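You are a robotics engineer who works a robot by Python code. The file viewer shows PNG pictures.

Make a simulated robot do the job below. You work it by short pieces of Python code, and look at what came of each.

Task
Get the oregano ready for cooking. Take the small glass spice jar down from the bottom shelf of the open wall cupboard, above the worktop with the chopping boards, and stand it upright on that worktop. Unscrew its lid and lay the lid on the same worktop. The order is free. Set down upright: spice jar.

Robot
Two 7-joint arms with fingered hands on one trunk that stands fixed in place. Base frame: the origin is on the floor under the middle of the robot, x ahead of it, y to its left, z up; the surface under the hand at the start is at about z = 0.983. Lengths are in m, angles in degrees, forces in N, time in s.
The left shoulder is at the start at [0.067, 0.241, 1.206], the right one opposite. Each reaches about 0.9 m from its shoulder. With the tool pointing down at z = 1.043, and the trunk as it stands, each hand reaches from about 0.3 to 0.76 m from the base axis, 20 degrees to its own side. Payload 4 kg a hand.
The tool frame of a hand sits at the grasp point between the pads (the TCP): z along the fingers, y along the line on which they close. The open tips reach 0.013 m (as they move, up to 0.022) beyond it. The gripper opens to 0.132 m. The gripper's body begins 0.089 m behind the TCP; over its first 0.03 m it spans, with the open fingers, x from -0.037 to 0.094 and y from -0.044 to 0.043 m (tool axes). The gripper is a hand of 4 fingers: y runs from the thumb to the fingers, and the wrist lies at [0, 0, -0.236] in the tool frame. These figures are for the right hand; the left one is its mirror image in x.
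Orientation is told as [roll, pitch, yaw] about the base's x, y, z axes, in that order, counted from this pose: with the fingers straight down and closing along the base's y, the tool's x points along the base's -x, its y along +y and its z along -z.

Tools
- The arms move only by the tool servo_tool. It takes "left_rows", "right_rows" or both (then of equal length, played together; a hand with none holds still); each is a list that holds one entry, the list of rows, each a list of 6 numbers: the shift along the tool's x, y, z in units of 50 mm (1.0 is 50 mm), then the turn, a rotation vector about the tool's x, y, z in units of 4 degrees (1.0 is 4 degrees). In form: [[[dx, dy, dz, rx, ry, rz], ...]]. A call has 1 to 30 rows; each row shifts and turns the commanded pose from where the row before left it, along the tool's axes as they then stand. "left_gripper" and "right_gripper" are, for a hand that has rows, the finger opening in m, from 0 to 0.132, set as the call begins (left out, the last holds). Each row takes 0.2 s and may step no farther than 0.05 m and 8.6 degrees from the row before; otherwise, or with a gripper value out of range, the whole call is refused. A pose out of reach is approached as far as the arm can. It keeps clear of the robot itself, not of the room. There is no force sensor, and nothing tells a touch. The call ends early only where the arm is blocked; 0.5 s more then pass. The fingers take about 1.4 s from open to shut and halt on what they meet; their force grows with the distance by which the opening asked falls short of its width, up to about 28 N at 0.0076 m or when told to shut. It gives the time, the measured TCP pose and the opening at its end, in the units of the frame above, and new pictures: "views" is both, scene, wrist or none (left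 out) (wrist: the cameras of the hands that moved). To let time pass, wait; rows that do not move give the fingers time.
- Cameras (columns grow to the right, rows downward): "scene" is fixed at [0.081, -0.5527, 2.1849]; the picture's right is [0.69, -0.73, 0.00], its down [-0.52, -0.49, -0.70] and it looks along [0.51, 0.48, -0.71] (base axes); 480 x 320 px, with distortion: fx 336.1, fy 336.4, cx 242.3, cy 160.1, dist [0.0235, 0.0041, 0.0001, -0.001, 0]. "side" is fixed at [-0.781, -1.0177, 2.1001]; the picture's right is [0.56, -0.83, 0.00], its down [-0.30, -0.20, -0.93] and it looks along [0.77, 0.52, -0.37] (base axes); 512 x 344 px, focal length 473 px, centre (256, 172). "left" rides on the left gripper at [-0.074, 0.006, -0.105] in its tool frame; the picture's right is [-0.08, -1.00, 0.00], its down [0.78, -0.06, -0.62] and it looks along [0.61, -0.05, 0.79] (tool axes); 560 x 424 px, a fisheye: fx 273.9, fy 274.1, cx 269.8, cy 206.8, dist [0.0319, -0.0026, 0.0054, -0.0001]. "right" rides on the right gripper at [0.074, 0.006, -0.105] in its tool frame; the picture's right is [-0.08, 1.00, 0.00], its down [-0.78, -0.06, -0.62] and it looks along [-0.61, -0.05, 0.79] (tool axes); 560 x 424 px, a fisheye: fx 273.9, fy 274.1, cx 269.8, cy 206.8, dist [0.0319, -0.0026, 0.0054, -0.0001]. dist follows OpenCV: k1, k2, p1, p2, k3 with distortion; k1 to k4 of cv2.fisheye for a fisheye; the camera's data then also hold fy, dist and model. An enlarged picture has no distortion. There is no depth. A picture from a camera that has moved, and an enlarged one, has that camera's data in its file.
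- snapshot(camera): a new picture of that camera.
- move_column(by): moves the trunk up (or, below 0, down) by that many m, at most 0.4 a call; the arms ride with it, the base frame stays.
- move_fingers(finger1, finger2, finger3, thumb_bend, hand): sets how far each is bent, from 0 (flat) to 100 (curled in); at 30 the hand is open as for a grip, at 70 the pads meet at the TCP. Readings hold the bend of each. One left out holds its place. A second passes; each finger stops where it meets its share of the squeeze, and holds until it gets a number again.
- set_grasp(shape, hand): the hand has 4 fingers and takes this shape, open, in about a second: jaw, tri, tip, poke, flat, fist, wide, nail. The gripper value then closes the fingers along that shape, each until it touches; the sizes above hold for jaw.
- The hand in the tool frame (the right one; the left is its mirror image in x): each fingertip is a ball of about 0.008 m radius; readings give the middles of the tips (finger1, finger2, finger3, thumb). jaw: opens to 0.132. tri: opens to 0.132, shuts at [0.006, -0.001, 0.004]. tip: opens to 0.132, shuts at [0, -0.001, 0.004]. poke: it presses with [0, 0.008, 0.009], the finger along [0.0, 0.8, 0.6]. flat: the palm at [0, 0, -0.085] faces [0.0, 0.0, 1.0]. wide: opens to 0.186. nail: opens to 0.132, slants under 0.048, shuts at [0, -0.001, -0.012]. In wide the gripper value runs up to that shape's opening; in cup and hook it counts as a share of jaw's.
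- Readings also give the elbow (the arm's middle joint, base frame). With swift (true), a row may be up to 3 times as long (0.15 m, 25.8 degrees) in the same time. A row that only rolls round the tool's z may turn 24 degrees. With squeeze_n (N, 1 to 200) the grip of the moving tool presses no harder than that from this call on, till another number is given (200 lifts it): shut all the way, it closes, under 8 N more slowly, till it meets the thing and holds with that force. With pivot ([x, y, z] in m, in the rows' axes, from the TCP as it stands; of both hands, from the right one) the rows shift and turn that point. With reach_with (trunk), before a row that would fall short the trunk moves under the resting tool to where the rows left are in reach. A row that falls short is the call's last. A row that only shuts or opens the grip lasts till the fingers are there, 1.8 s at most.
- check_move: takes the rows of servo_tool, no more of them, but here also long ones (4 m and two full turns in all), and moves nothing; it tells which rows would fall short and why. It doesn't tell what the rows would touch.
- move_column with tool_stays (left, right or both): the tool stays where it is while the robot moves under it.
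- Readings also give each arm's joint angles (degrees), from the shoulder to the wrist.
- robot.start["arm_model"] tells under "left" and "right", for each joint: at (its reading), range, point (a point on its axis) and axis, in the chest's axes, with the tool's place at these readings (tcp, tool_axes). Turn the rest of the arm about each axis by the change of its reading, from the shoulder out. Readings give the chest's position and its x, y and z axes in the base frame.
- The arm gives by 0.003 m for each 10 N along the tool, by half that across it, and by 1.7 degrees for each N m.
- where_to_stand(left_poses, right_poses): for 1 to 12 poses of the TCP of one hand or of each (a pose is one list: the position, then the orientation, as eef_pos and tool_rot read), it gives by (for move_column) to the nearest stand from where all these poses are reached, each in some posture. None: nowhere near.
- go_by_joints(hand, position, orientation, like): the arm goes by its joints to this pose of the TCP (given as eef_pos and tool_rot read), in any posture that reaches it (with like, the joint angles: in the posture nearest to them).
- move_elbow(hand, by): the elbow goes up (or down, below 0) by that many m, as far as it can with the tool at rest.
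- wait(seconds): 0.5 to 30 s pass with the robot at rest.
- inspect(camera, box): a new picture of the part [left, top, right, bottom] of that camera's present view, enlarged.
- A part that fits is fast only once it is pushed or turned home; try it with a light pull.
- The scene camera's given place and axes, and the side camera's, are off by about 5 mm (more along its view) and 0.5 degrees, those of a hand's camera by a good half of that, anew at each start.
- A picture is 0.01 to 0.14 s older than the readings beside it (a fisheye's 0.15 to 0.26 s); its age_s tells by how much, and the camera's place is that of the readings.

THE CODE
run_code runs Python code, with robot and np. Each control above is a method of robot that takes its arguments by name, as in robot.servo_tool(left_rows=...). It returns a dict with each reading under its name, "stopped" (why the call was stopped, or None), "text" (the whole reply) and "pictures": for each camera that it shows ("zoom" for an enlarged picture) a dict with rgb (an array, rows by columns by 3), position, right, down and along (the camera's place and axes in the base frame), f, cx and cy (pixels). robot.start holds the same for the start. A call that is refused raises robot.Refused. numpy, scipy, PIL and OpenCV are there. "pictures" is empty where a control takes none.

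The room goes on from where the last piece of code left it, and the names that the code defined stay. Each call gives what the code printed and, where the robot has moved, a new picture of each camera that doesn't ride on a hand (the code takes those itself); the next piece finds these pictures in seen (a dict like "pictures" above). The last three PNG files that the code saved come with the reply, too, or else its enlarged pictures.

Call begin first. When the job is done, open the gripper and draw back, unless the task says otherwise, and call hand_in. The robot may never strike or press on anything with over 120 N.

Request:
begin()

```text
The code runs in /workdir/runs/start0.
time: 0.0
left_eef_pos: [0.4217, 0.2412, 1.415]
left_tool_rot: [0.0, 0.1, 0.1]
left_opening: 0.1318
left_shape: jaw
left_bend: [30.0, 30.0, 30.0, 30.0]
left_fingertips: [[-0.023, 0.0744, 0.0048], [0.0002, 0.0743, 0.0043], [0.0227, 0.0734, 0.005], [-0.001, -0.0759, 0.0044]]
left_joint angles: [164.7, 29.2, 54.2, 72.2, 143.7, 115.2, -54.5]
left_elbow: [0.1878, 0.3863, 1.4967]
right_eef_pos: [0.4442, -0.2424, 1.4032]
right_tool_rot: [0.0, -0.1, 0.0]
right_opening: 0.1322
right_shape: jaw
right_bend: [30.0, 30.0, 30.0, 30.0]
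right_fingertips: [[0.0226, 0.0741, 0.0052], [0.0, 0.0737, 0.0051], [-0.0226, 0.0737, 0.0051], [-0.0004, -0.0752, 0.0036]]
right_joint angles: [166.7, 24.8, 43.6, 70.7, -31.8, -110.2, -61.2]
right_elbow: [0.1815, -0.3657, 1.5078]
trunk travel left (down, up): [-0.219, 0.132]
chest position: [0.0474, 0.0006, 1.2068]
chest axes: [[0.9977, 0.0, -0.0672], [0.0, 1.0, 0.0], [0.0672, 0.0, 0.9977]]
at 0 s; pictures: scene, side
```

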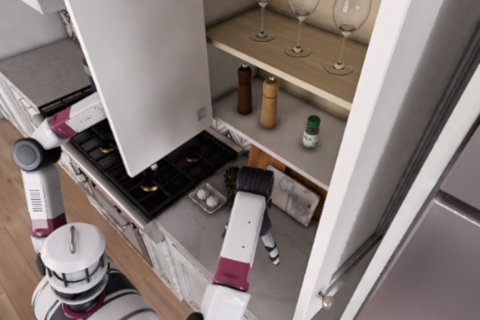

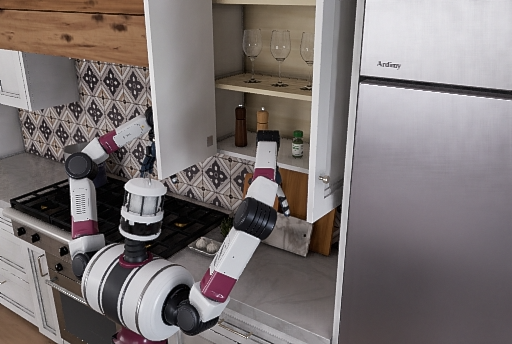

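```python
import json
from PIL import Image
print(robot.start.keys())
print(json.dumps(robot.start['arm_model'],default=str))
def save(p,name,scale=1):
    im=Image.fromarray(p['rgb'])
    if scale!=1: im=im.resize((int(im.width*scale),int(im.height*scale)),Image.LANCZOS)
    im.save(name)
L=robot.snapshot(camera='left')['pictures']; R=robot.snapshot(camera='right')['pictures']
print(L.keys(), {k:v for k,v in L['left'].items() if k!='rgb'})
save(L['left'],'l.png',1.5); save(R['right'],'r.png',1.5)
z=robot.inspect(camera='scene',box=[180,40,420,280])['pictures']['zoom']
print({k:v for k,v in z.items() if k!='rgb'},z['rgb'].shape)
save(z,'z.png')
```

```text
dict_keys(['stopped', 'text', 'time', 'left_eef_pos', 'left_tool_rot', 'left_opening', 'left_shape', 'left_bend', 'left_fingertips', 'left_joint angles', 'left_elbow', 'right_eef_pos', 'right_tool_rot', 'right_opening', 'right_shape', 'right_bend', 'right_fingertips', 'right_joint angles', 'right_elbow', 'trunk travel left (down, up)', 'chest position', 'chest axes', 'pictures', 'arm_model'])
{"left": {"at": [164.69, 29.19, 54.24, 72.21, 143.72, 115.16, -54.5], "range": [[-66.0, 170.0], [-23.0, 147.0], [-147.0, 147.0], [2.0, 144.0], [-164.0, 164.0], [-115.0, 115.0], [-172.0, 172.0]], "point": [[0.02, 0.1702, 0.0], [0.02, 0.2412, 0.0], [0.0437, 0.2914, 0.0867], [0.1194, 0.387, 0.2959], [0.1915, 0.3544, 0.3662], [0.3437, 0.2412, 0.4683], [0.3474, 0.2412, 0.4134]], "axis": [[0.0, -1.0, 0.0], [-0.9645, 0.0, 0.264], [-0.2305, -0.4876, -0.8421], [0.7075, 0.5102, -0.4891], [-0.7066, 0.5256, -0.4739], [0.5794, 0.8141, 0.0391], [-0.0673, 0.0001, 0.9977]], "slides": [false, false, false, false, false, false, false], "tcp": [0.3596, 0.2412, 0.2325], "tool_axes": [[-0.9977, 0.0, -0.0673], [0.0, 1.0, -0.0001], [0.0673, -0.0001, -0.9977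]]}, "right": {"at": [166.65, 24.82, 43.61, 70.69, -31.79, -110.2, -61.17], "range": [[-66.0, 170.0], [-23.0, 147.0], [-147.0, 147.0], [2.0, 144.0], [-164.0, 164.0], [-115.0, 115.0], [-172.0, 172.0]], "point": [[0.02, -0.1702, 0.0], [0.02, -0.2412, 0.0], [0.0416, -0.2844, 0.0909], [0.1154, -0.3663, 0.3066], [0.1945, -0.3388, 0.3713], [0.3662, -0.2414, 0.4575], [0.3699, -0.2414, 0.4027]], "axis": [[0.0, -1.0, 0.0], [0.973, 0.0, -0.2309], [0.2095, -0.4199, 0.8831], [-0.601, 0.6571, 0.455], [0.7972, 0.452, 0.4002], [0.4806, -0.8763, 0.0323], [0.0675, 0.0002, -0.9977]], "slides": [false, false, false, false, false, false, false], "tcp": [0.3822, -0.2414, 0.2217], "tool_axes": [[-0.9977, 0.0006, -0.0675], [0.0006, 1.0, 0.0003], [0.0675, 0.0002, -0.9977]]}}
dict_keys(['left']) {'position': array([0.4973, 0.2468, 1.5214]), 'right': array([ 7.920e-02, -9.969e-01,  3.000e-04]), 'down': array([-0.7848, -0.0622,  0.6166]), 'along': array([-0.6146, -0.0491, -0.7873]), 'f': 273.9, 'cx': 269.8, 'cy': 206.8, 'fy': 274.1, 'dist': array([ 0.0319, -0.0026,  0.0054, -0.0001]), 'model': 'fisheye', 'age_s': 0.176}
{'position': array([ 0.081 , -0.5527,  2.1849]), 'right': array([ 0.6869, -0.7268,  0.    ]), 'down': array([-0.5159, -0.4876, -0.7044]), 'along': array([ 0.5119,  0.4838, -0.7098]), 'f': 450.0, 'cx': 163.3, 'cy': 160.1, 'age_s': 0.064} (320, 480, 3)
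at 0 s; pictures: l.png, r.png, z.png
```

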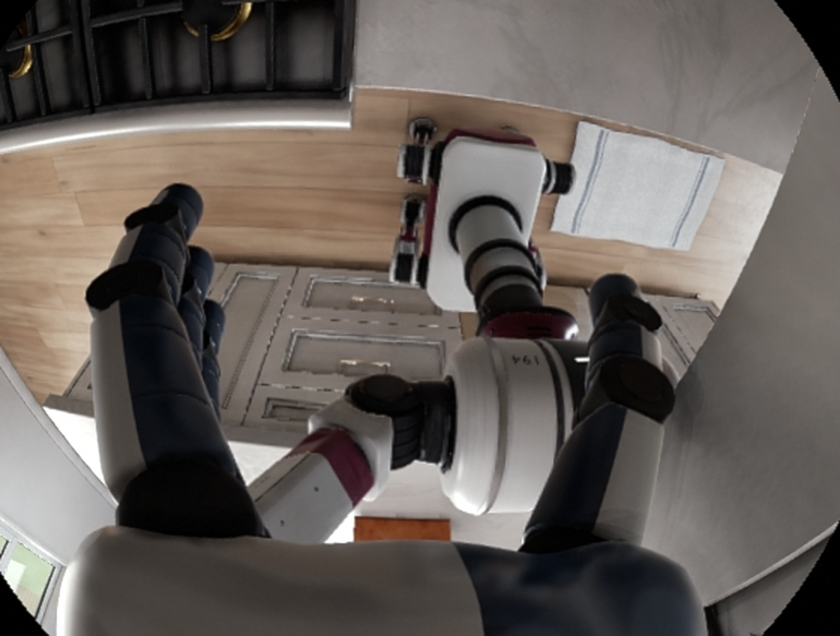

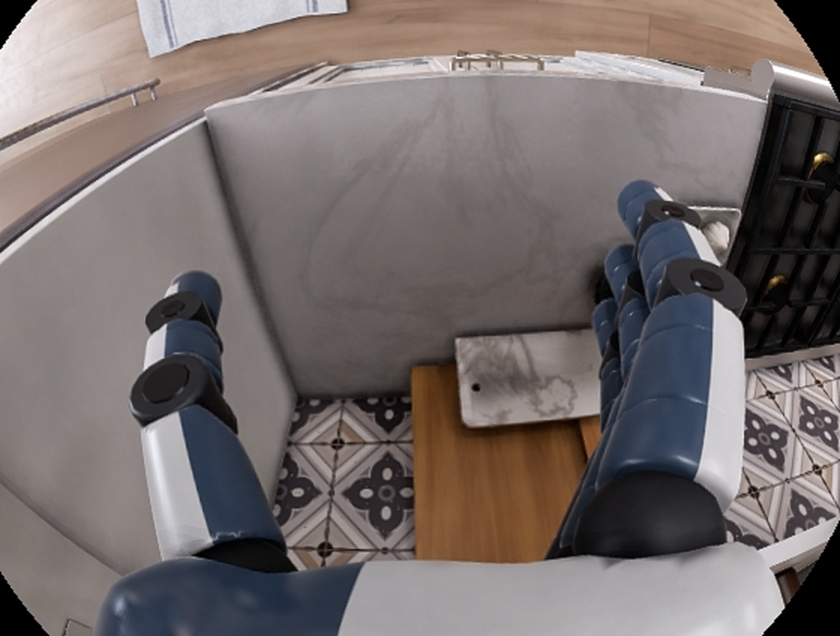

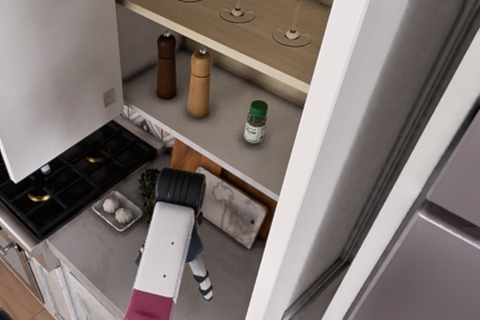

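```python
import cv2
from scipy.spatial.transform import Rotation as Rot
def ray(p,u,v):
    f=p['f']; fy=p.get('fy',f)
    if p.get('model')=='fisheye':
        K=np.array([[f,0,p['cx']],[0,fy,p['cy']],[0,0,1]])
        x,y=cv2.fisheye.undistortPoints(np.array([[[u,v]]],float),K,np.array(p['dist'],float))[0,0]
    elif 'dist' in p and p['dist'] is not None:
        K=np.array([[f,0,p['cx']],[0,fy,p['cy']],[0,0,1]])
        x,y=cv2.undistortPoints(np.array([[[u,v]]],float),K,np.array(p['dist'],float))[0,0]
    else:
        x,y=(u-p['cx'])/f,(v-p['cy'])/fy
    d=np.array(p['along'])+x*np.array(p['right'])+y*np.array(p['down'])
    return np.array(p['position']),d/np.linalg.norm(d)
def proj(p,P):
    P=np.atleast_2d(np.array(P,float))-np.array(p['position'])
    C=np.stack([P@np.array(p['right']),P@np.array(p['down']),P@np.array(p['along'])],1)
    f=p['f']; fy=p.get('fy',f)
    if p.get('model')=='fisheye':
        r=np.hypot(C[:,0],C[:,1]); th=np.arctan2(r,C[:,2]); k=p['dist']
        td=th*(1+k[0]*th**2+k[1]*th**4+k[2]*th**6+k[3]*th**8)
        return np.stack([f*td*C[:,0]/r+p['cx'],fy*td*C[:,1]/r+p['cy']],1)
    K=np.array([[f,0,p['cx']],[0,fy,p['cy']],[0,0,1]])
    d=np.array(p['dist'],float) if p.get('dist') is not None else np.zeros(5)
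    return cv2.projectPoints(C,np.zeros(3),np.zeros(3),K,d)[0][:,0]
def tri(*rays):
    A=np.zeros((3,3));b=np.zeros(3)
    for o,d in rays:
        M=np.eye(3)-np.outer(d,d);A+=M;b+=M@o
    X=np.linalg.solve(A,b)
    return X,[round(float(np.linalg.norm(np.cross(X-o,d))),4) for o,d in rays]
def hit(r,axis,val):
    o,d=r; return o+d*(val-o[axis])/d[axis]
np.set_printoptions(precision=4,suppress=True)
S0=robot.start['pictures']
z1=robot.inspect(camera='scene',box=[272,105,352,158])['pictures']['zoom']
z2=robot.inspect(camera='side',box=[255,115,340,172])['pictures']['zoom']
save(z1,'z1.png',2);save(z2,'z2.png',2)
save(S0['side'],'side.png',2.5)
print(z1['rgb'].shape,z2['rgb'].shape)
```

```text
(320, 480, 3) (344, 512, 3)
at 0 s; pictures: z1.png, z2.png, side.png
```

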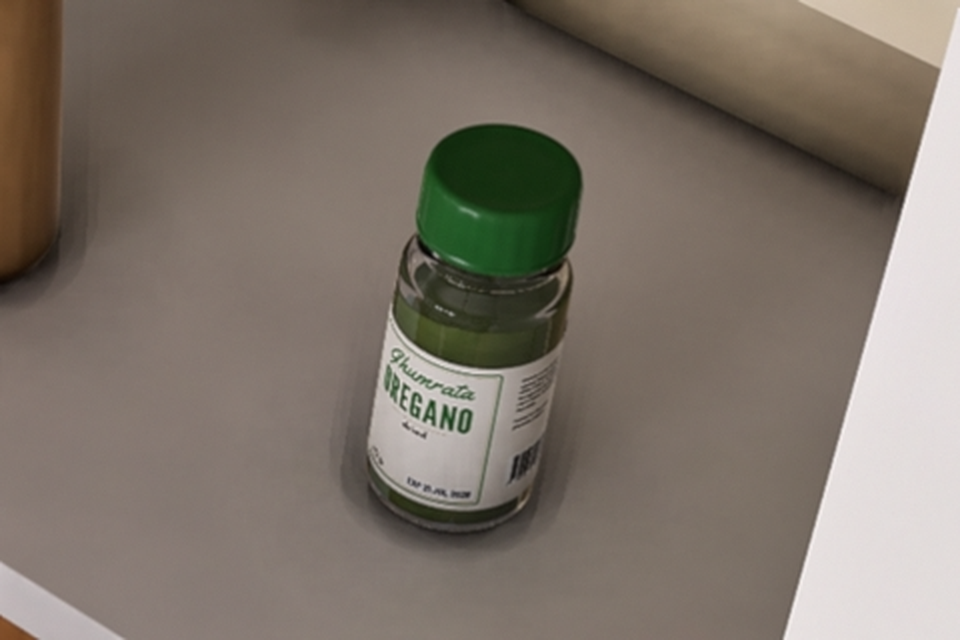

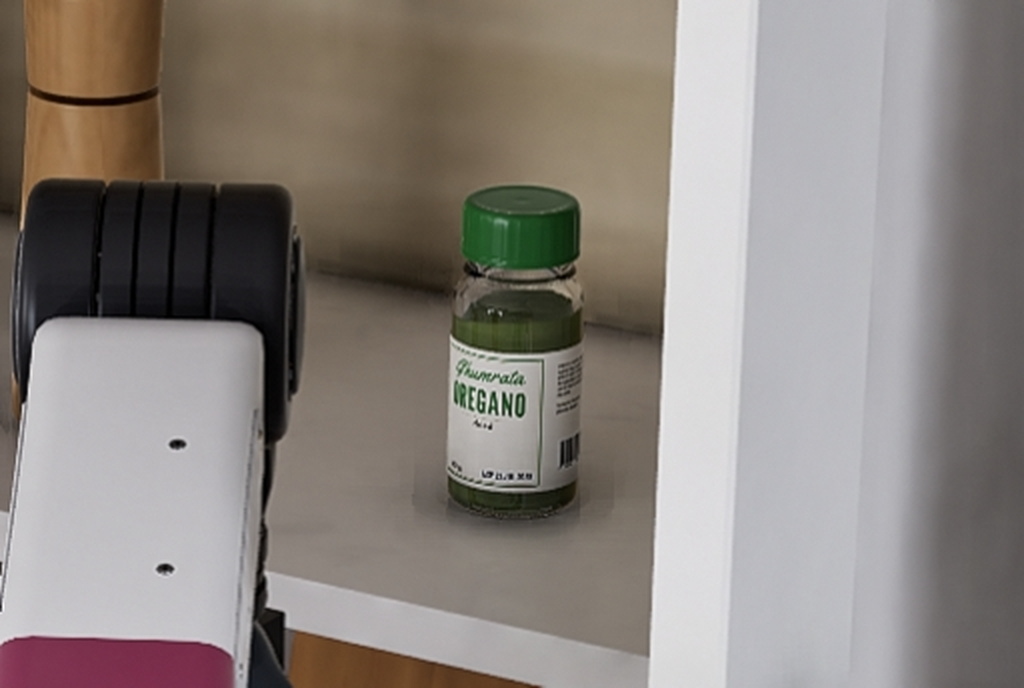

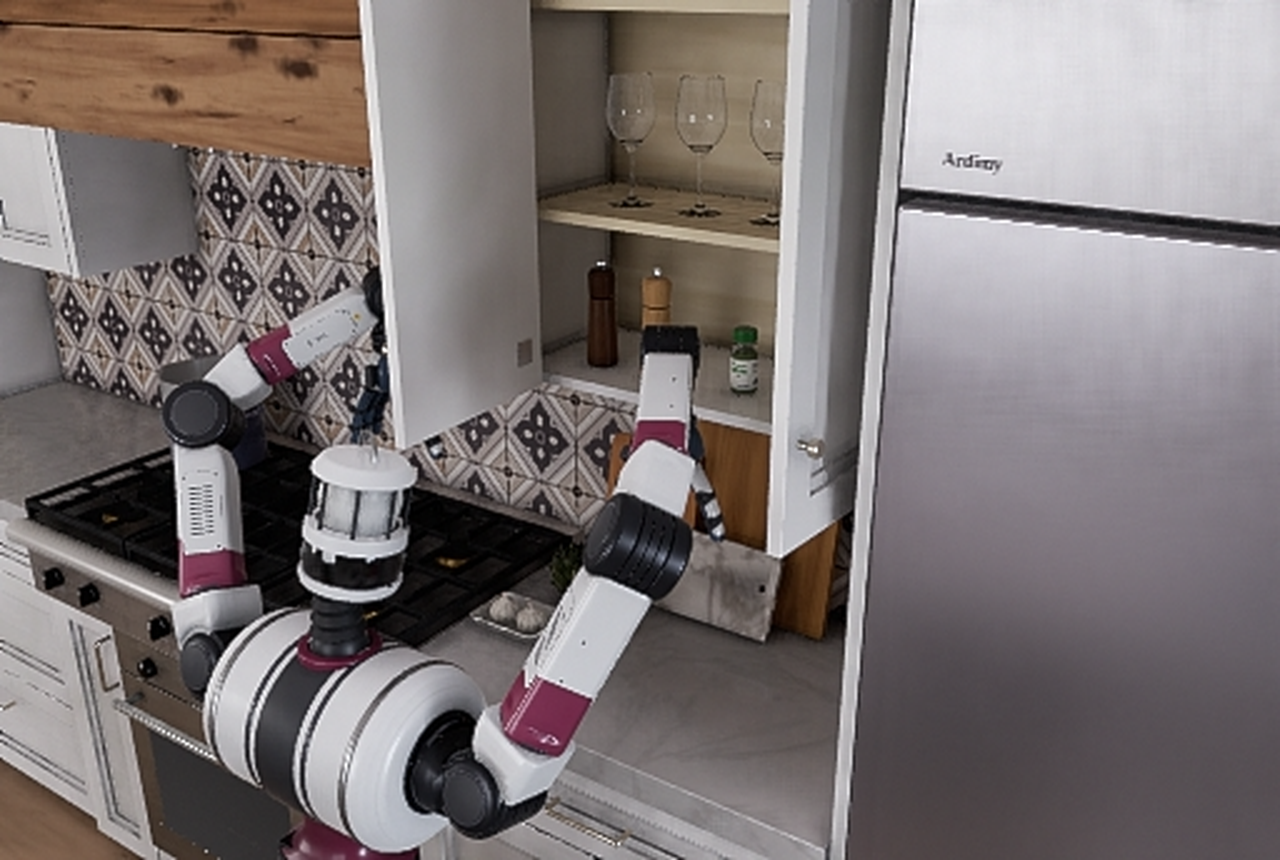

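```python
sc,sd=S0['scene'],S0['side']
r1=ray(z1,503/2,168/2); r2=ray(z2,522/2,200/2)
print('lid top',tri(r1,r2), np.degrees(np.arccos(r1[1]@r2[1])))
r1=ray(z1,449/2,482/2); r2=ray(z2,513/2,496/2)
print('bottom',tri(r1,r2))
for n,a,b in [('L door front bottom',(131,178),(398/2.5,449/2.5)),('L door hinge bottom',(213,124),(542/2.5,385/2.5)),
  ('shelf2 L front',(207,38),(539/2.5,210/2.5)),('mill1 top',(245,65),(602/2.5,263/2.5)),('mill2 top',(272,79),(657/2.5,271/2.5)),
  ('R knob',(327,301),(815/2.5,449/2.5))]:
    print(n,tri(ray(sc,*a),ray(sd,*b)))
save(sc,'sc.png',3)
print(proj(sc,[robot.start['right_eef_pos']]),proj(sd,[robot.start['right_eef_pos']])*2.5)
```

```text
lid top (array([ 0.7914, -0.1661,  1.5695]), [0.0033, 0.0033]) 20.739510020353784
bottom (array([ 0.789 , -0.1685,  1.4686]), [0.0038, 0.0038])
L door front bottom (array([0.3335, 0.143 , 1.4483]), [0.0065, 0.0065])
L door hinge bottom (array([0.6686, 0.1467, 1.4496]), [0.0039, 0.0039])
shelf2 L front (array([0.7004, 0.1731, 1.7349]), [0.0014, 0.0014])
mill1 top (array([0.7928, 0.1116, 1.6363]), [0.0029, 0.0029])
mill2 top (array([ 0.781 , -0.0076,  1.6414]), [0.0045, 0.0045])
R knob (array([ 0.3589, -0.4932,  1.5894]), [0.0013, 0.0013])
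[[251.3306 240.243 ]] [[668.7831 516.6634]]
at 0 s; pictures: sc.png
```

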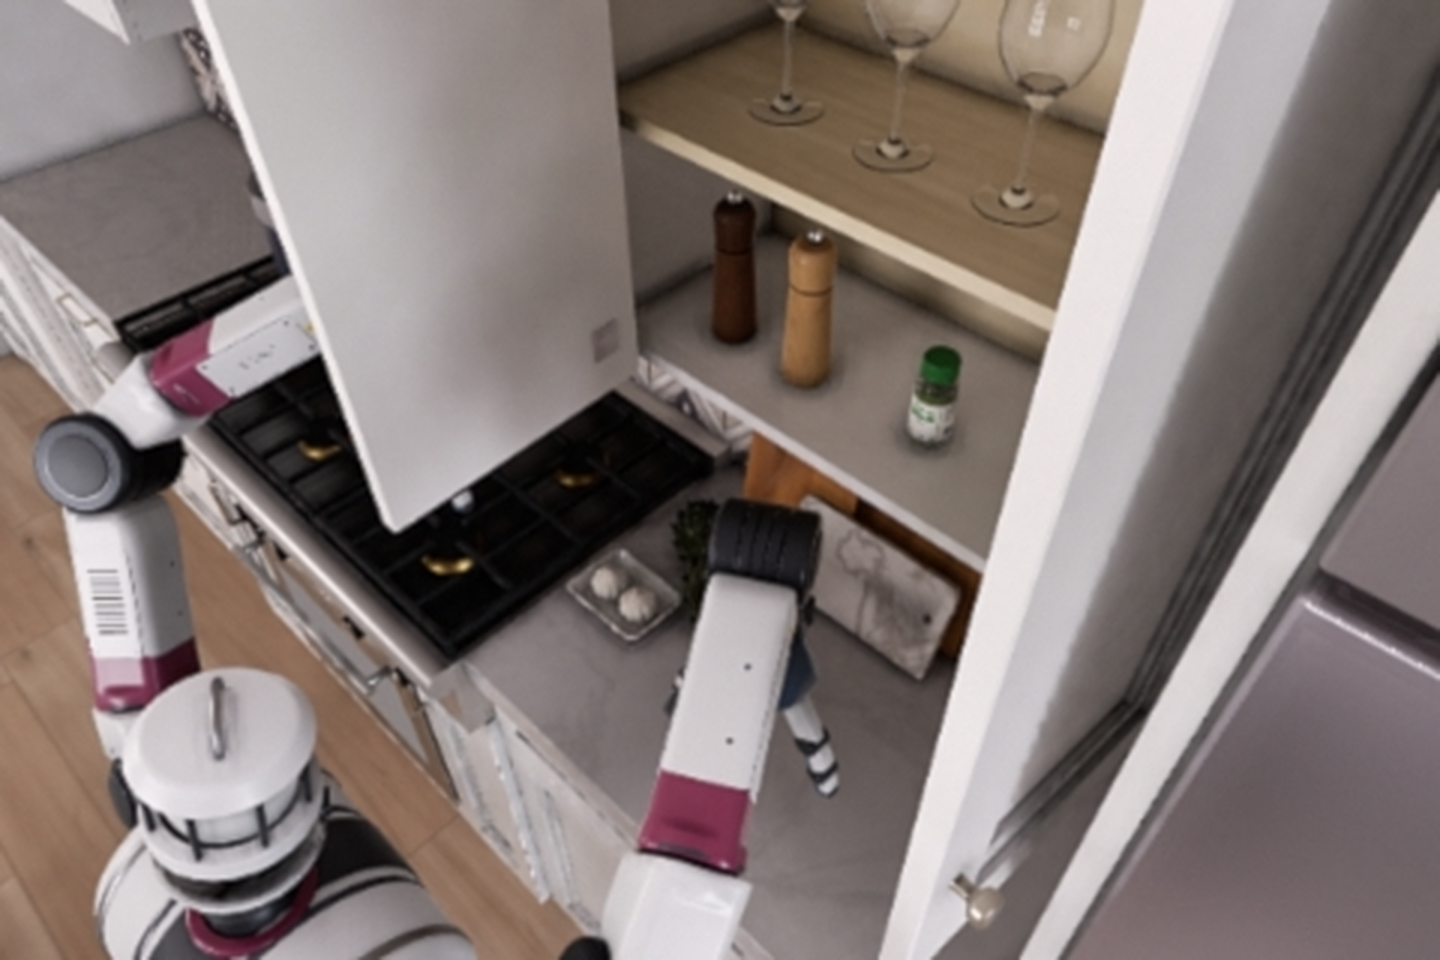

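```python
pr,pl=R['right'],L['left']
print('board corner',tri(ray(sc,922/3,678/3),ray(sd,766/2.5,642/2.5),ray(pr,456/1.5,338/1.5)))
print('board hole',tri(ray(sc,927/3,620/3),ray(sd,762/2.5,590/2.5),ray(pr,476/1.5,387/1.5)))
print('wood corner',tri(ray(sd,822/2.5,638/2.5),ray(pr,412/1.5,366/1.5)))
print('garlic',tri(ray(sc,607/3,582/3),ray(sd,503/2.5,608/2.5)),tri(ray(sc,636/3,603/3),ray(sd,531/2.5,618/2.5)))
print('top corner right',tri(ray(pr,206/1.5,108/1.5),ray(sd,832/2.5,852/2.5)))
for h in (0.92,0.95):
  print(h)
  for n,p,u,v in [('edge',pr,206/1.5,108/1.5),('edge',pr,480/1.5,73/1.5),('edge',pr,766/1.5,98/1.5),('edgeL',pl,355/1.5,88/1.5),('edgeL',pl,580/1.5,115/1.5),('edge sc',sc,465/3,665/3),('back r',pr,297/1.5,396/1.5),
     ('dish',sc,628/3,642/3),('dish',sc,568/3,585/3),('dish',sc,680/3,600/3),('plant',sc,700/3,620/3),('dish r',pr,740/1.5,210/1.5)]:
    print('  ',n,hit(ray(p,u,v),2,h))
print('R door bottom front',tri(ray(sd,780/2.5,557/2.5),ray(pr,0,485/1.5)), hit(ray(sd,766/2.5,553/2.5),2,1.449),hit(ray(sd,780/2.5,557/2.5),2,1.449))
print('shelf front',hit(ray(sc,640/3,350/3),2,1.468),hit(ray(sc,982/3,557/3),2,1.468))
print('mills',hit(ray(sc,734/3,328/3),2,1.468),hit(ray(sc,805/3,368/3),2,1.468))
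d=np.linalg.norm(np.array([0.7914,-0.1661,1.56])-z1['position']); print('lid dia',162/2/z1['f']*d,'jar',172/2/z1['f']*(d+0.03))
d=np.linalg.norm(np.array([0.7914,-0.1661,1.56])-z2['position']); print('lid dia',118/2/z2['f']*d,'jar',132/2/z2['f']*(d+0.01),'lid h',52/2/z2['f']*d/0.95)
```

```text
board corner (array([ 0.8614, -0.1877,  0.969 ]), [0.009, 0.0042, 0.0076])
board hole (array([ 0.8902, -0.1619,  1.0559]), [0.0095, 0.0027, 0.007])
wood corner (array([ 0.9217, -0.2646,  0.9744]), [0.0041, 0.0041])
garlic (array([0.6513, 0.2397, 1.0048]), [0.0047, 0.0047]) (array([0.6559, 0.1796, 1.0019]), [0.0035, 0.0035])
top corner right (array([ 0.429 , -0.5122,  0.9719]), [0.008, 0.008])
0.92
   edge [ 0.4289 -0.5314  0.92  ]
   edge [ 0.4271 -0.1365  0.92  ]
   edge [0.4203 0.373  0.92  ]
   edgeL [0.4155 0.3098 0.92  ]
   edgeL [ 0.4169 -0.0221  0.92  ]
   edge sc [0.443  0.3269 0.92  ]
   back r [ 1.0536 -0.5313  0.92  ]
   dish [0.6378 0.1807 0.92  ]
   dish [0.6471 0.3322 0.92  ]
   dish [0.7488 0.1804 0.92  ]
   plant [0.7426 0.13   0.92  ]
   dish r [0.6362 0.379  0.92  ]
0.95
   edge [ 0.4258 -0.5163  0.95  ]
   edge [ 0.424  -0.1415  0.95  ]
   edge [0.4177 0.342  0.95  ]
   edgeL [0.4196 0.3067 0.95  ]
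   edgeL [ 0.4209 -0.0087  0.95  ]
   edge sc [0.4344 0.3061 0.95  ]
   back r [ 1.0186 -0.5162  0.95  ]
   dish [0.6246 0.1634 0.95  ]
   dish [0.6337 0.3113 0.95  ]
   dish [0.733 0.163 0.95 ]
   plant [0.7269 0.1138 0.95  ]
   dish r [0.6225 0.3477 0.95  ]
R door bottom front (array([ 0.4571, -0.4119,  1.4312]), [0.0413, 0.0413]) [ 0.3441 -0.4432  1.449 ] [ 0.3443 -0.4617  1.449 ]
shelf front [0.6825 0.153  1.468 ] [ 0.6881 -0.3056  1.468 ]
mills [0.7872 0.1032 1.468 ] [ 0.7878 -0.0057  1.468 ]
lid dia 0.04095157081637522 jar 0.04475566241606108
lid dia 0.03871813947278831 jar 0.043543680729610054 lid h 0.01796024310958958
at 0 s; pictures: none, as the robot has not moved
```

```python
from scipy.optimize import least_squares
AM=robot.start['arm_model']
R0=np.diag([-1.,1,-1])
def rpy2R(r): return Rot.from_euler('xyz',r,degrees=True).as_matrix()@R0
def R2rpy(M): return Rot.from_matrix(M@R0.T).as_euler('xyz',degrees=True)
ST=dict(robot.start)
def upd(r):
    for k,v in r.items():
        if k not in('pictures','text'): ST[k]=v
    return r
def chest(): return np.array(ST['chest position']),np.array(ST['chest axes']).T
def fk(h,q,ch=None):
    m=AM[h]; cp,cR=ch or chest()
    M=np.eye(3);t=np.zeros(3);pts=[]
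    for i in range(7):
        p=np.array(m['point'][i]);a=np.array(m['axis'][i]);a/=np.linalg.norm(a)
        pts.append(M@p+t)
        Ri=Rot.from_rotvec(a*np.radians(q[i]-m['at'][i])).as_matrix()
        t=t+M@(p-Ri@p);M=M@Ri
    P=M@np.array(m['tcp'])+t; T=M@np.array(m['tool_axes']).T
    return cR@P+cp,cR@T,np.array([cR@p+cp for p in pts])
for h in('left','right'):
    P,T,pts=fk(h,ST[h+'_joint angles']);print(P,R2rpy(T),'\n',pts)
def ik(h,P,T,q0,ch=None,w=0.0005):
    rg=np.array(AM[h]['range'])
    def f(q):
        p,t,_=fk(h,q,ch)
        return np.r_[(p-P)*10,Rot.from_matrix(t@T.T).as_rotvec(),(q-q0)*w*np.pi/180*10]
    q0=np.clip(np.array(q0,float),rg[:,0]+1,rg[:,1]-1)
    s=least_squares(f,q0,bounds=(rg[:,0],rg[:,1]))
    return s.x,np.linalg.norm(s.fun[:6])
def sideR(h,yaw,tilt=0):
    z=np.array([np.cos(np.radians(yaw))*np.cos(np.radians(tilt)),np.sin(np.radians(yaw))*np.cos(np.radians(tilt)),-np.sin(np.radians(tilt))])
    up=np.array([0,0,1.]);x=up-z*(up@z);x/=np.linalg.norm(x)
    if h=='left':x=-x
    return np.stack([x,np.cross(z,x),z],1)
rng=np.random.default_rng(0)
def sols(h,P,T,n=25,ch=None):
    rg=np.array(AM[h]['range']);out=[]
    for i in range(n):
        q,e=ik(h,np.array(P),T,rng.uniform(rg[:,0],rg[:,1]),ch)
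        if e<0.003: out.append(q)
    out.sort(key=lambda q:q[0])
    for q in out: print(np.round(q),'elbow',fk(h,q,ch)[2][3].round(2),'margin',round(np.min(np.minimum(q-rg[:,0],rg[:,1]-q))))
    return out
print('grasp');a=sols('right',[0.79,-0.167,1.515],sideR('right',5))
print('worktop');a=sols('right',[0.58,-0.08,1.03],sideR('right',40))
```

```text
[0.4218 0.2422 1.4146] [0.0275 0.0207 0.0503] 
 [[0.0674 0.1708 1.2055]
 [0.0674 0.2418 1.2055]
 [0.0968 0.292  1.2904]
 [0.1864 0.3877 1.494 ]
 [0.2631 0.3551 1.5593]
 [0.4219 0.242  1.6509]
 [0.4218 0.2421 1.5959]]
[ 0.4435 -0.2408  1.4026] [-0.0226 -0.0609 -0.0062] 
 [[ 0.0674 -0.1696  1.2055]
 [ 0.0674 -0.2406  1.2055]
 [ 0.0949 -0.2838  1.2947]
 [ 0.1829 -0.3656  1.5051]
 [ 0.2661 -0.3381  1.5644]
 [ 0.4432 -0.2406  1.6389]
 [ 0.4432 -0.2407  1.584 ]]
grasp
[ 99.  13. 147.  69.  20.  64. -66.] elbow [ 0.4  -0.3   1.26] margin 0
[100.  14. 145.  69.  22.  64. -64.] elbow [ 0.4  -0.31  1.26] margin 2
[ 117.   26.  107.   69. -139.  -52.  138.] elbow [ 0.36 -0.37  1.34] margin 25
[119.  27. 104.  69.  42.  51. -41.] elbow [ 0.35 -0.37  1.35] margin 43
[ 125.   28.   93.   69. -133.  -47.  144.] elbow [ 0.34 -0.37  1.37] margin 28
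[125.  28.  92.  69.  47.  47. -35.] elbow [ 0.34 -0.37  1.37] margin 45
[ 131.   27.   82.   69. -129.  -43.  150.] elbow [ 0.33 -0.37  1.39] margin 22
[135.  27.  75.  69.  53.  40. -27.] elbow [ 0.32 -0.37  1.41] margin 35
[141.  24.  62.  69.  58.  34. -20.] elbow [ 0.3  -0.36  1.43] margin 29
[146.  21.  51.  69.  61.  29. -14.] elbow [ 0.28 -0.34  1.45] margin 24
[ 155.  -23.  -28.   69.  -65.   21. -172.] elbow [ 0.25 -0.12  1.47] margin 0
[ 156.    8.   23.   69. -115.  -13. -172.] elbow [ 0.25 -0.28  1.5 ] margin 0
[ 156.    8.   23.   69. -115.  -13. -172.] elbow [ 0.25 -0.28  1.5 ] margin 0
[ 156.    8.   23.   69. -115.  -13. -172.] elbow [ 0.25 -0.28  1.5 ] margin 0
[158.   2.  13.  69.  56.   7.  27.] elbow [ 0.24 -0.25  1.5 ] margin 12
[159.  -2.   7.  69.  29.   4.  60.] elbow [ 0.24 -0.23  1.5 ] margin 11
[159.  -4.   4.  69.   1.   3.  91.] elbow [ 0.24 -0.22  1.5 ] margin 11
[159.  -4.   4.  69.  -0.   3.  92.] elbow [ 0.24 -0.22  1.5 ] margin 11
worktop
[ 21.  38. 147. 122.  24.  20. -71.] elbow [ 0.17 -0.44  0.95] margin 0
[ 21.  38. 147. 122.  24.  20. -71.] elbow [ 0.17 -0.44  0.95] margin 0
[  21.   38.  147.  122. -156.  -20.  109.] elbow [ 0.17 -0.44  0.95] margin 0
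[ 34.  49. 129. 122. -12.  19. -25.] elbow [ 0.21 -0.48  1.  ] margin 18
[ 41.  52. 120. 122. 155. -21. 172.] elbow [ 0.22 -0.5   1.03] margin 0
[ 43.  53. 117. 122. -28.  21.  -4.] elbow [ 0.22 -0.5   1.04] margin 22
[  65.   56.   91.  122.  135.  -30. -158.] elbow [ 0.26 -0.51  1.1 ] margin 14
[ 78.  55.  76. 122. -50.  35.  31.] elbow [ 0.28 -0.51  1.14] margin 22
[ 93.  51.  58. 122. -52.  44.  42.] elbow [ 0.3  -0.49  1.18] margin 22
[116.  30.  24. 122. -51.  67.  64.] elbow [ 0.36 -0.4   1.3 ] margin 22
[118.  26.  20. 122. -50.  70.  67.] elbow [ 0.36 -0.38  1.31] margin 22
[ 121.   18.   14.  122.  133.  -77. -107.] elbow [ 0.37 -0.34  1.33] margin 22
[122.  13.  10. 122. -45.  82.  78.] elbow [ 0.38 -0.31  1.34] margin 22
[ 123.    9.    7.  122.  137.  -85. -100.] elbow [ 0.38 -0.29  1.34] margin 22
at 0 s; pictures: none, as the robot has not moved
```

```python
def pose(h): return np.array(ST[h+'_eef_pos']),rpy2R(ST[h+'_tool_rot'])
def mkrows(h,P=None,T=None,step=0.03,ang=6,start=None,n=None):
    p0,T0=start or pose(h)
    P=p0 if P is None else np.array(P,float); T=T0 if T is None else T
    rv=Rot.from_matrix(T0.T@T).as_rotvec()
    n=n or max(1,int(np.ceil(np.linalg.norm(P-p0)/step)),int(np.ceil(np.degrees(np.linalg.norm(rv))/ang)))
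    rows=[];Tc=T0
    for i in range(n):
        rows.append([float(v) for v in np.r_[Tc.T@(P-p0)/n/0.05,np.degrees(rv)/n/4]])
        Tc=Tc@Rot.from_rotvec(rv/n).as_matrix()
    return rows
def show(h):
    print(h,'pos',ST[h+'_eef_pos'],'rot',ST[h+'_tool_rot'],'open',ST[h+'_opening'],'q',ST[h+'_joint angles'],'elbow',ST[h+'_elbow'],'chest',ST['chest position'],'stopped',ST.get('stopped'))
def move(h,P=None,T=None,step=0.03,ang=6,grip=None,**kw):
    rows=mkrows(h,P,T,step,ang)
    for i in range(0,len(rows),30):
        a={h+'_rows':[rows[i:i+30]]}
        if grip is not None:a[h+'_gripper']=grip
        r=upd(robot.servo_tool(**a,**kw))
        if r['stopped']:print(r['text']);break
    show(h);return r
def snap(c,name=None,s=1.5):
    p=robot.snapshot(camera=c)['pictures'][c]
    if name:save(p,name,s)
    return p
def zoom(c,box,name=None,s=2):
    p=robot.inspect(camera=c,box=[int(b) for b in box])['pictures']['zoom']
    if name:save(p,name,s)
    return p
r=move('left',[0.42,0.30,1.40]); r=move('left',[0.42,0.32,1.22]); print(r['text'])
Tg=sideR('right',5)
qg,e=ik('right',np.array([0.59,-0.185,1.53]),Tg,[145,25,55,95,53,40,-27]);print(qg,e,R2rpy(Tg))
q0=np.array(ST['right_joint angles'])
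for s in np.linspace(0,1,9):
    P,T,pts=fk('right',q0+(qg-q0)*s);print(P.round(3),pts[3].round(2),pts[5].round(2),T[:,0].round(2))
```

```text
left pos [0.4196, 0.2996, 1.4008] rot [0.0, 0.1, 0.1] open 0.1318 q [166.6, 36.1, 50.8, 75.6, 139.6, 115.6, -59.3] elbow [0.1744, 0.4268, 1.4789] chest [0.0473, 0.0002, 1.2069] stopped None
left pos [0.4215, 0.3216, 1.2191] rot [0.0, 0.1, 0.1] open 0.1318 q [160.1, 55.1, 49.1, 107.5, 126.5, 97.7, -48.4] elbow [0.1713, 0.5079, 1.3935] chest [0.0474, 0.0009, 1.2072] stopped None
time: 3.1
left_eef_pos: [0.4215, 0.3216, 1.2191]
left_tool_rot: [0.0, 0.1, 0.1]
left_opening: 0.1318
left_shape: jaw
left_bend: [30.0, 30.0, 30.0, 30.0]
left_fingertips: [[-0.023, 0.0744, 0.0048], [0.0002, 0.0743, 0.0043], [0.0227, 0.0734, 0.005], [-0.001, -0.0759, 0.0044]]
left_joint angles: [160.1, 55.1, 49.1, 107.5, 126.5, 97.7, -48.4]
left_elbow: [0.1713, 0.5079, 1.3935]
right_eef_pos: [0.4444, -0.2421, 1.4032]
right_tool_rot: [0.0, -0.1, 0.0]
right_opening: 0.1322
right_shape: jaw
right_bend: [30.0, 30.0, 30.0, 30.0]
right_fingertips: [[0.0226, 0.0741, 0.0052], [0.0, 0.0737, 0.0051], [-0.0226, 0.0737, 0.0051], [-0.0004, -0.0752, 0.0036]]
right_joint angles: [166.6, 24.8, 43.6, 70.8, -31.8, -110.1, -61.2]
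right_elbow: [0.1815, -0.3657, 1.5078]
left joints allow a turn about the tool's z of: [130.0, -220.0]
trunk travel left (down, up): [-0.219, 0.132]
chest position: [0.0474, 0.0009, 1.2072]
chest axes: [[0.9978, 0.0, -0.0668], [0.0, 1.0, -0.0002], [0.0668, 0.0002, 0.9978]]
solution.py:74: UserWarning: Gimbal lock detected. Setting third angle to zero since it is not possible to uniquely determine all angles.
[163.1398  43.4021  63.0554 108.7412  59.4639  53.5208 -12.3944] 1.3281799123184695e-05 [175.  90.   0.]
[ 0.444 -0.24   1.402] [ 0.18 -0.37  1.51] [ 0.44 -0.24  1.64] [-1. -0. -0.]
[ 0.474 -0.152  1.404] [ 0.18 -0.38  1.5 ] [ 0.44 -0.24  1.62] [-0.99  0.04 -0.14]
[ 0.49  -0.073  1.44 ] [ 0.18 -0.39  1.49] [ 0.43 -0.23  1.61] [-0.97  0.17 -0.16]
[ 0.501 -0.022  1.498] [ 0.18 -0.4   1.49] [ 0.43 -0.22  1.59] [-0.94  0.33 -0.04]
[ 0.517 -0.008  1.559] [ 0.18 -0.41  1.48] [ 0.41 -0.22  1.58] [-0.87  0.44  0.2 ]
[ 0.541 -0.027  1.603] [ 0.18 -0.42  1.47] [ 0.4  -0.22  1.57] [-0.74  0.45  0.5 ]
[ 0.569 -0.071  1.614] [ 0.18 -0.43  1.47] [ 0.39 -0.21  1.55] [-0.53  0.36  0.77]
[ 0.589 -0.127  1.588] [ 0.18 -0.45  1.46] [ 0.37 -0.21  1.54] [-0.27  0.19  0.94]
[ 0.59  -0.185  1.53 ] [ 0.17 -0.46  1.45] [ 0.35 -0.21  1.53] [0. 0. 1.]
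at 3 s; pictures: scene, side
```

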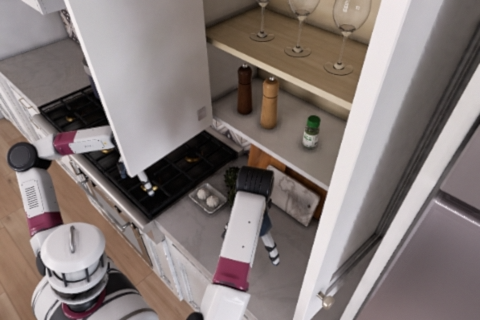

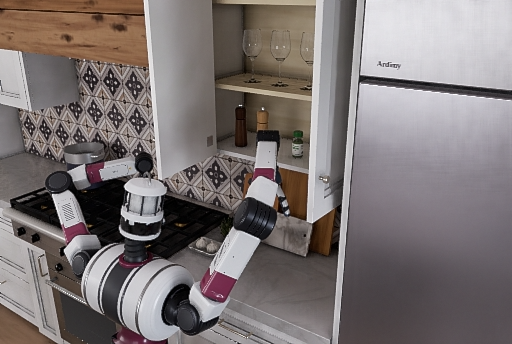

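```python
import warnings; warnings.filterwarnings('ignore')
def gbj(h,P,T,like):
    r=upd(robot.go_by_joints(hand=h,position=[float(v) for v in P],orientation=[float(v) for v in R2rpy(T)],like=[float(v) for v in like]));show(h);return r
Tg=sideR('right',0,8)
qg,e=ik('right',np.array([0.59,-0.17,1.53]),Tg,[166,30,45,100,53,40,-10]);print(qg,e,R2rpy(Tg),fk('right',qg)[2][3])
q0=np.array(ST['right_joint angles'])
for s in np.linspace(0,1,9):
    P,T,pts=fk('right',q0+(qg-q0)*s);print(P.round(3),pts[3].round(2),pts[5].round(2),T[:,0].round(2))
qm=q0+(qg-q0)*0.45
P,T,_=fk('right',qm)
r=gbj('right',P,T,qm)
```

```text
[170.      33.2925  55.8108 101.6773  75.4381  54.8753 -15.4638] 2.299862542234389e-05 [  0.  82. 180.] [ 0.1559 -0.4077  1.4939]
[ 0.444 -0.24   1.402] [ 0.18 -0.37  1.51] [ 0.44 -0.24  1.64] [-1. -0. -0.]
[ 0.472 -0.144  1.412] [ 0.18 -0.37  1.5 ] [ 0.44 -0.23  1.63] [-0.99  0.04 -0.14]
[ 0.486 -0.06   1.456] [ 0.18 -0.38  1.5 ] [ 0.43 -0.22  1.62] [-0.97  0.18 -0.16]
[ 0.498 -0.007  1.522] [ 0.17 -0.38  1.5 ] [ 0.42 -0.21  1.61] [-0.94  0.35 -0.03]
[0.517 0.007 1.588] [ 0.17 -0.39  1.5 ] [ 0.41 -0.2   1.6 ] [-0.86  0.46  0.22]
[ 0.546 -0.014  1.631] [ 0.17 -0.39  1.5 ] [ 0.4  -0.19  1.59] [-0.7   0.47  0.53]
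[ 0.577 -0.059  1.635] [ 0.16 -0.4   1.5 ] [ 0.38 -0.18  1.58] [-0.46  0.37  0.8 ]
[ 0.597 -0.115  1.598] [ 0.16 -0.4   1.5 ] [ 0.37 -0.18  1.57] [-0.16  0.2   0.97]
[ 0.59 -0.17  1.53] [ 0.16 -0.41  1.49] [ 0.36 -0.17  1.56] [0.14 0.   0.99]
right pos [0.5093, 0.0073, 1.5627] rot [79.6, 6.5, -25.7] open 0.1323 q [167.4, 29.1, 50.5, 84.9, 14.1, -35.3, -38.7] elbow [0.1725, -0.3862, 1.5016] chest [0.0472, 0.0007, 1.2069] stopped None
at 5 s; pictures: scene, side
```

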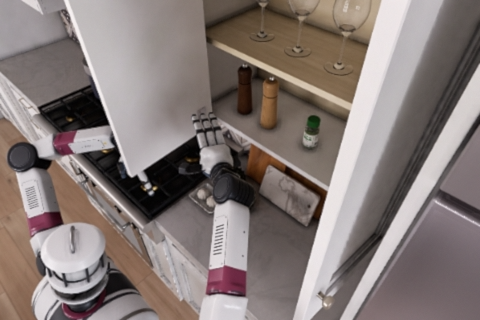

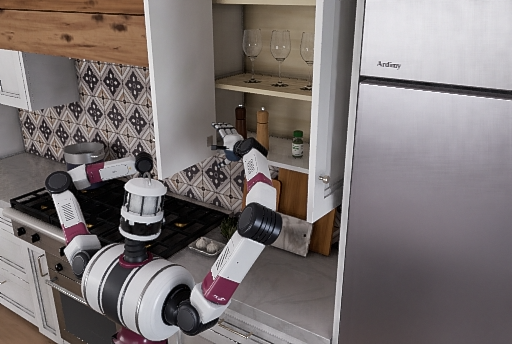

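```python
Tg=sideR('right',0,8)
qg,e=ik('right',np.array([0.60,-0.17,1.53]),Tg,[162,34,56,100,70,54,-15]);print(qg,e)
r=gbj('right',[0.60,-0.17,1.53],Tg,qg)
robot.wait(seconds=0.5)
p1=snap('right','r.png')
print(proj(p1,[[0.79,-0.167,1.569],[0.79,-0.167,1.468]])*1.5)
```

```text
[166.652   33.7883  58.8513 100.0443  73.7417  56.3303 -16.633 ] 4.489779804026468e-06
right pos [0.5999, -0.1699, 1.53] rot [0.9, 82.1, -179.2] open 0.1323 q [166.7, 33.7, 58.9, 100.3, 73.4, 56.5, -16.3] elbow [0.1725, -0.4075, 1.4872] chest [0.0473, 0.0007, 1.2065] stopped None
[[392.6917  47.764 ]
 [404.197  179.466 ]]
at 8 s; pictures: scene, side, r.png
```

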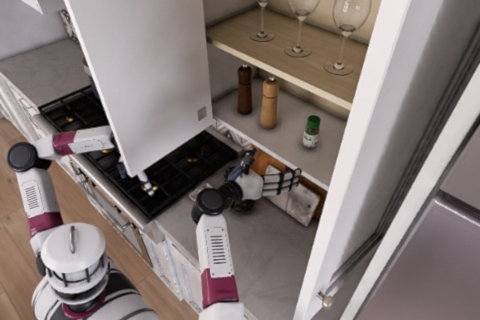

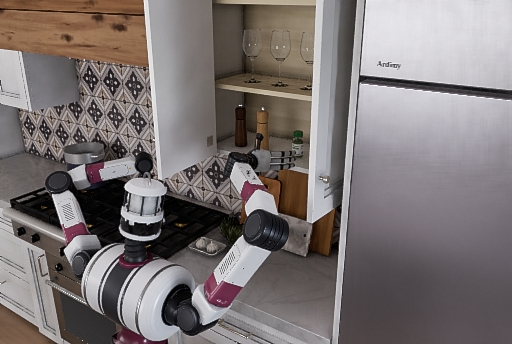

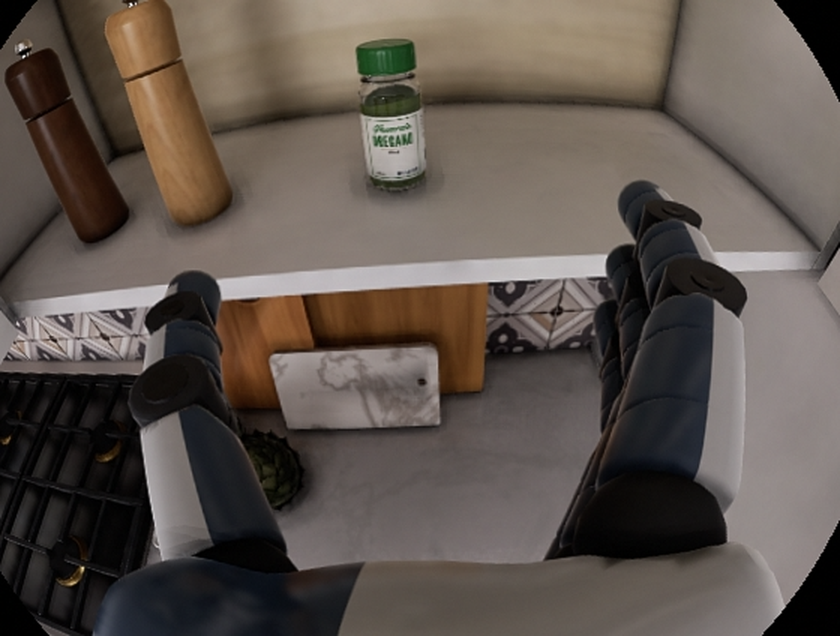

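```python
za=zoom('right',[195,15,335,135],'za.png',1.5)
Tg=sideR('right',0,0)
r=move('right',[0.70,-0.163,1.545],Tg,step=0.02)
robot.wait(seconds=0.5)
p2=snap('right','r.png')
uv=proj(p2,[[0.795,-0.162,1.52]])[0];print(uv)
zb=zoom('right',[uv[0]-100,uv[1]-85,uv[0]+100,uv[1]+85],'zb.png',1.5)
```

```text
right pos [0.7004, -0.1622, 1.5447] rot [-31.3, 89.6, 149.0] open 0.1323 q [150.8, 28.8, 64.6, 84.8, 57.3, 50.2, -14.9] elbow [0.2485, -0.3833, 1.4631] chest [0.0473, 0.0004, 1.2066] stopped None
[272.7606 151.4638]
at 10 s; pictures: scene, side, za.png, r.png, zb.png
```

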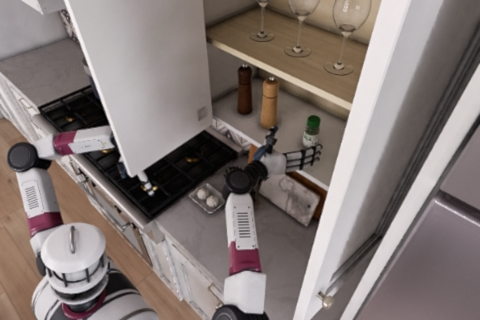

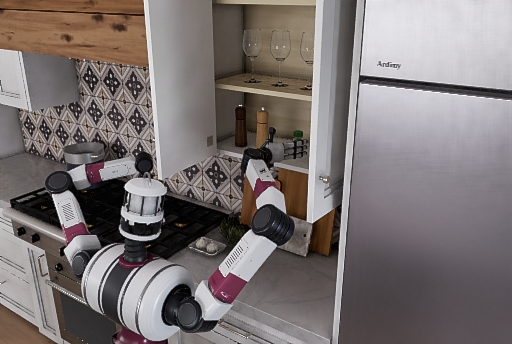

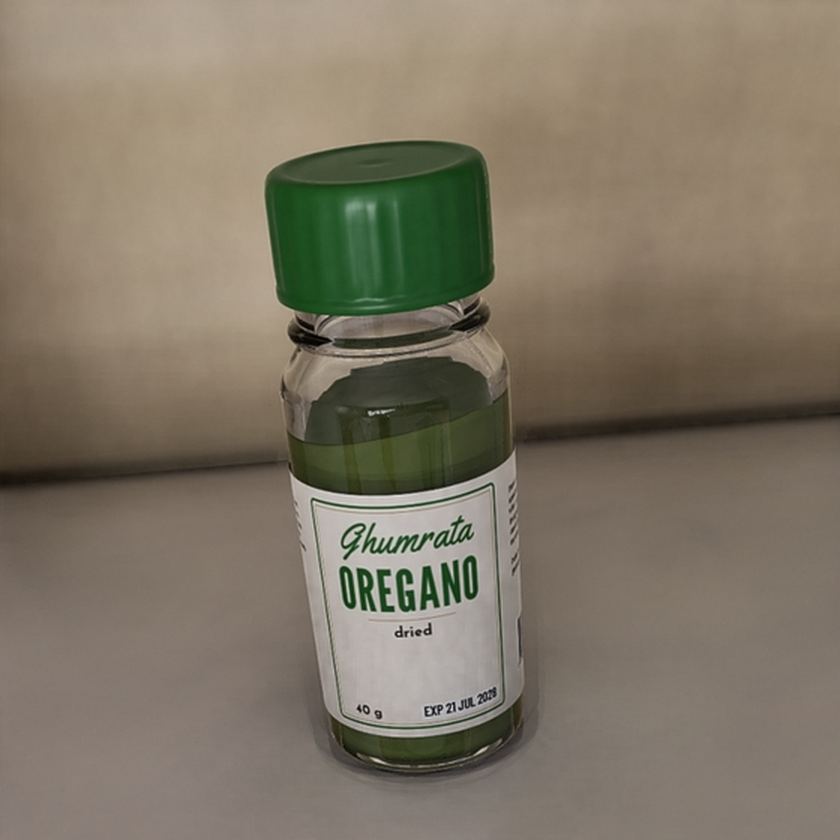

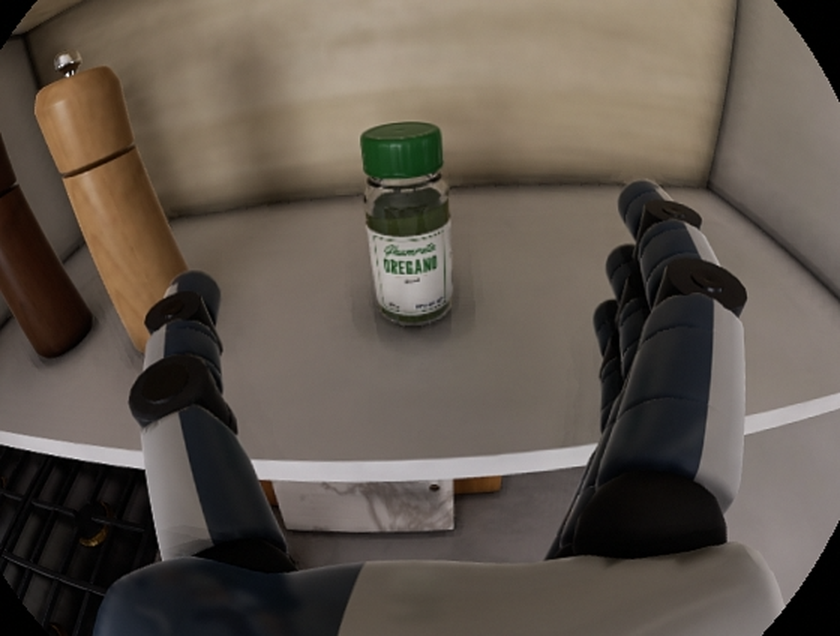

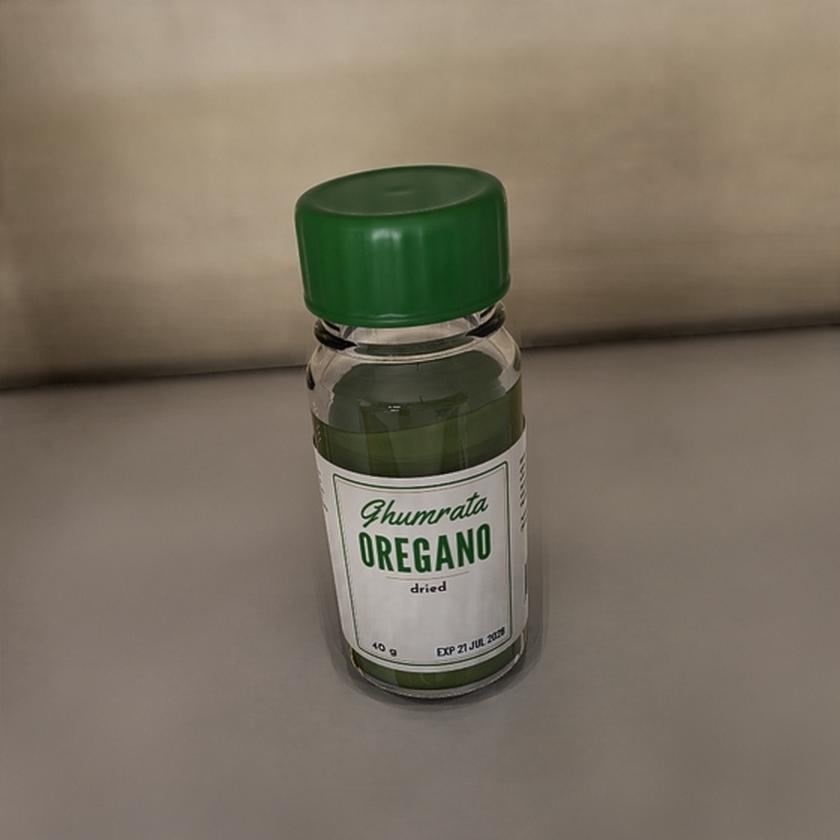

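```python
ra=ray(za,374/1.5,162/1.5);rb=ray(zb,400/1.5,191/1.5);rs=ray(z1,503/2,168/2);rd=ray(z2,522/2,200/2)
print(tri(ra,rb),tri(ra,rb,rs,rd),tri(rb,rs))
print('dried',tri(ray(za,413/1.5,631/1.5),ray(zb,428/1.5,588/1.5)),tri(ray(za,413/1.5,631/1.5),ray(zb,428/1.5,588/1.5),ray(z1,414/2,431/2)))
print('40g',tri(ray(za,377/1.5,714/1.5),ray(zb,393/1.5,652/1.5)))
print('front bottom',tri(ray(za,432/1.5,772/1.5),ray(zb,440/1.5,700/1.5)))
def ang(p,a,b,s=1.5):
    return np.arccos(ray(p,a[0]/s,a[1]/s)[1]@ray(p,b[0]/s,b[1]/s)[1])
print(ang(za,(270,240),(492,218)),ang(zb,(298,255),(509,237)),za['position'],zb['position'])
from PIL import ImageDraw
def overlay(p,circles,name,s=1.5):
    im=Image.fromarray(p['rgb']);im=im.resize((int(im.width*s),int(im.height*s)),Image.LANCZOS);d=ImageDraw.Draw(im)
    for c,rad in circles:
        t=np.linspace(0,2*np.pi,60);pts=np.array(c)+rad*np.stack([np.cos(t),np.sin(t),0*t],1)
        d.line([tuple(x) for x in (proj(p,pts)+0.5)*s],fill=(255,0,0),width=1)
    im.save(name)
X=tri(ra,rb,rs,rd)[0]
C=[(X,0.02),(X-[0,0,0.021],0.0205),(X-[0,0,0.037],0.0225),(X-[0,0,0.102],0.021)]
overlay(za,C,'za.png');overlay(zb,C,'zb.png')
```

```text
(array([ 0.8089, -0.1615,  1.5696]), [0.0002, 0.0002]) (array([ 0.7932, -0.1637,  1.5707]), [0.0022, 0.003, 0.0052, 0.0028]) (array([ 0.7951, -0.1651,  1.5704]), [0.0038, 0.0038])
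dried (array([ 0.7757, -0.1619,  1.4979]), [0.0001, 0.0001]) (array([ 0.7801, -0.163 ,  1.4936]), [0.0025, 0.0017, 0.0042])
40g (array([ 0.7769, -0.1526,  1.4801]), [0.0, 0.0])
front bottom (array([ 0.7746, -0.1628,  1.467 ]), [0.0004, 0.0004])
0.1341238846545932 0.19339646272477906 [ 0.5052 -0.1752  1.6176] [ 0.5962 -0.1688  1.6204]
at 10 s; pictures: za.png, zb.png
```

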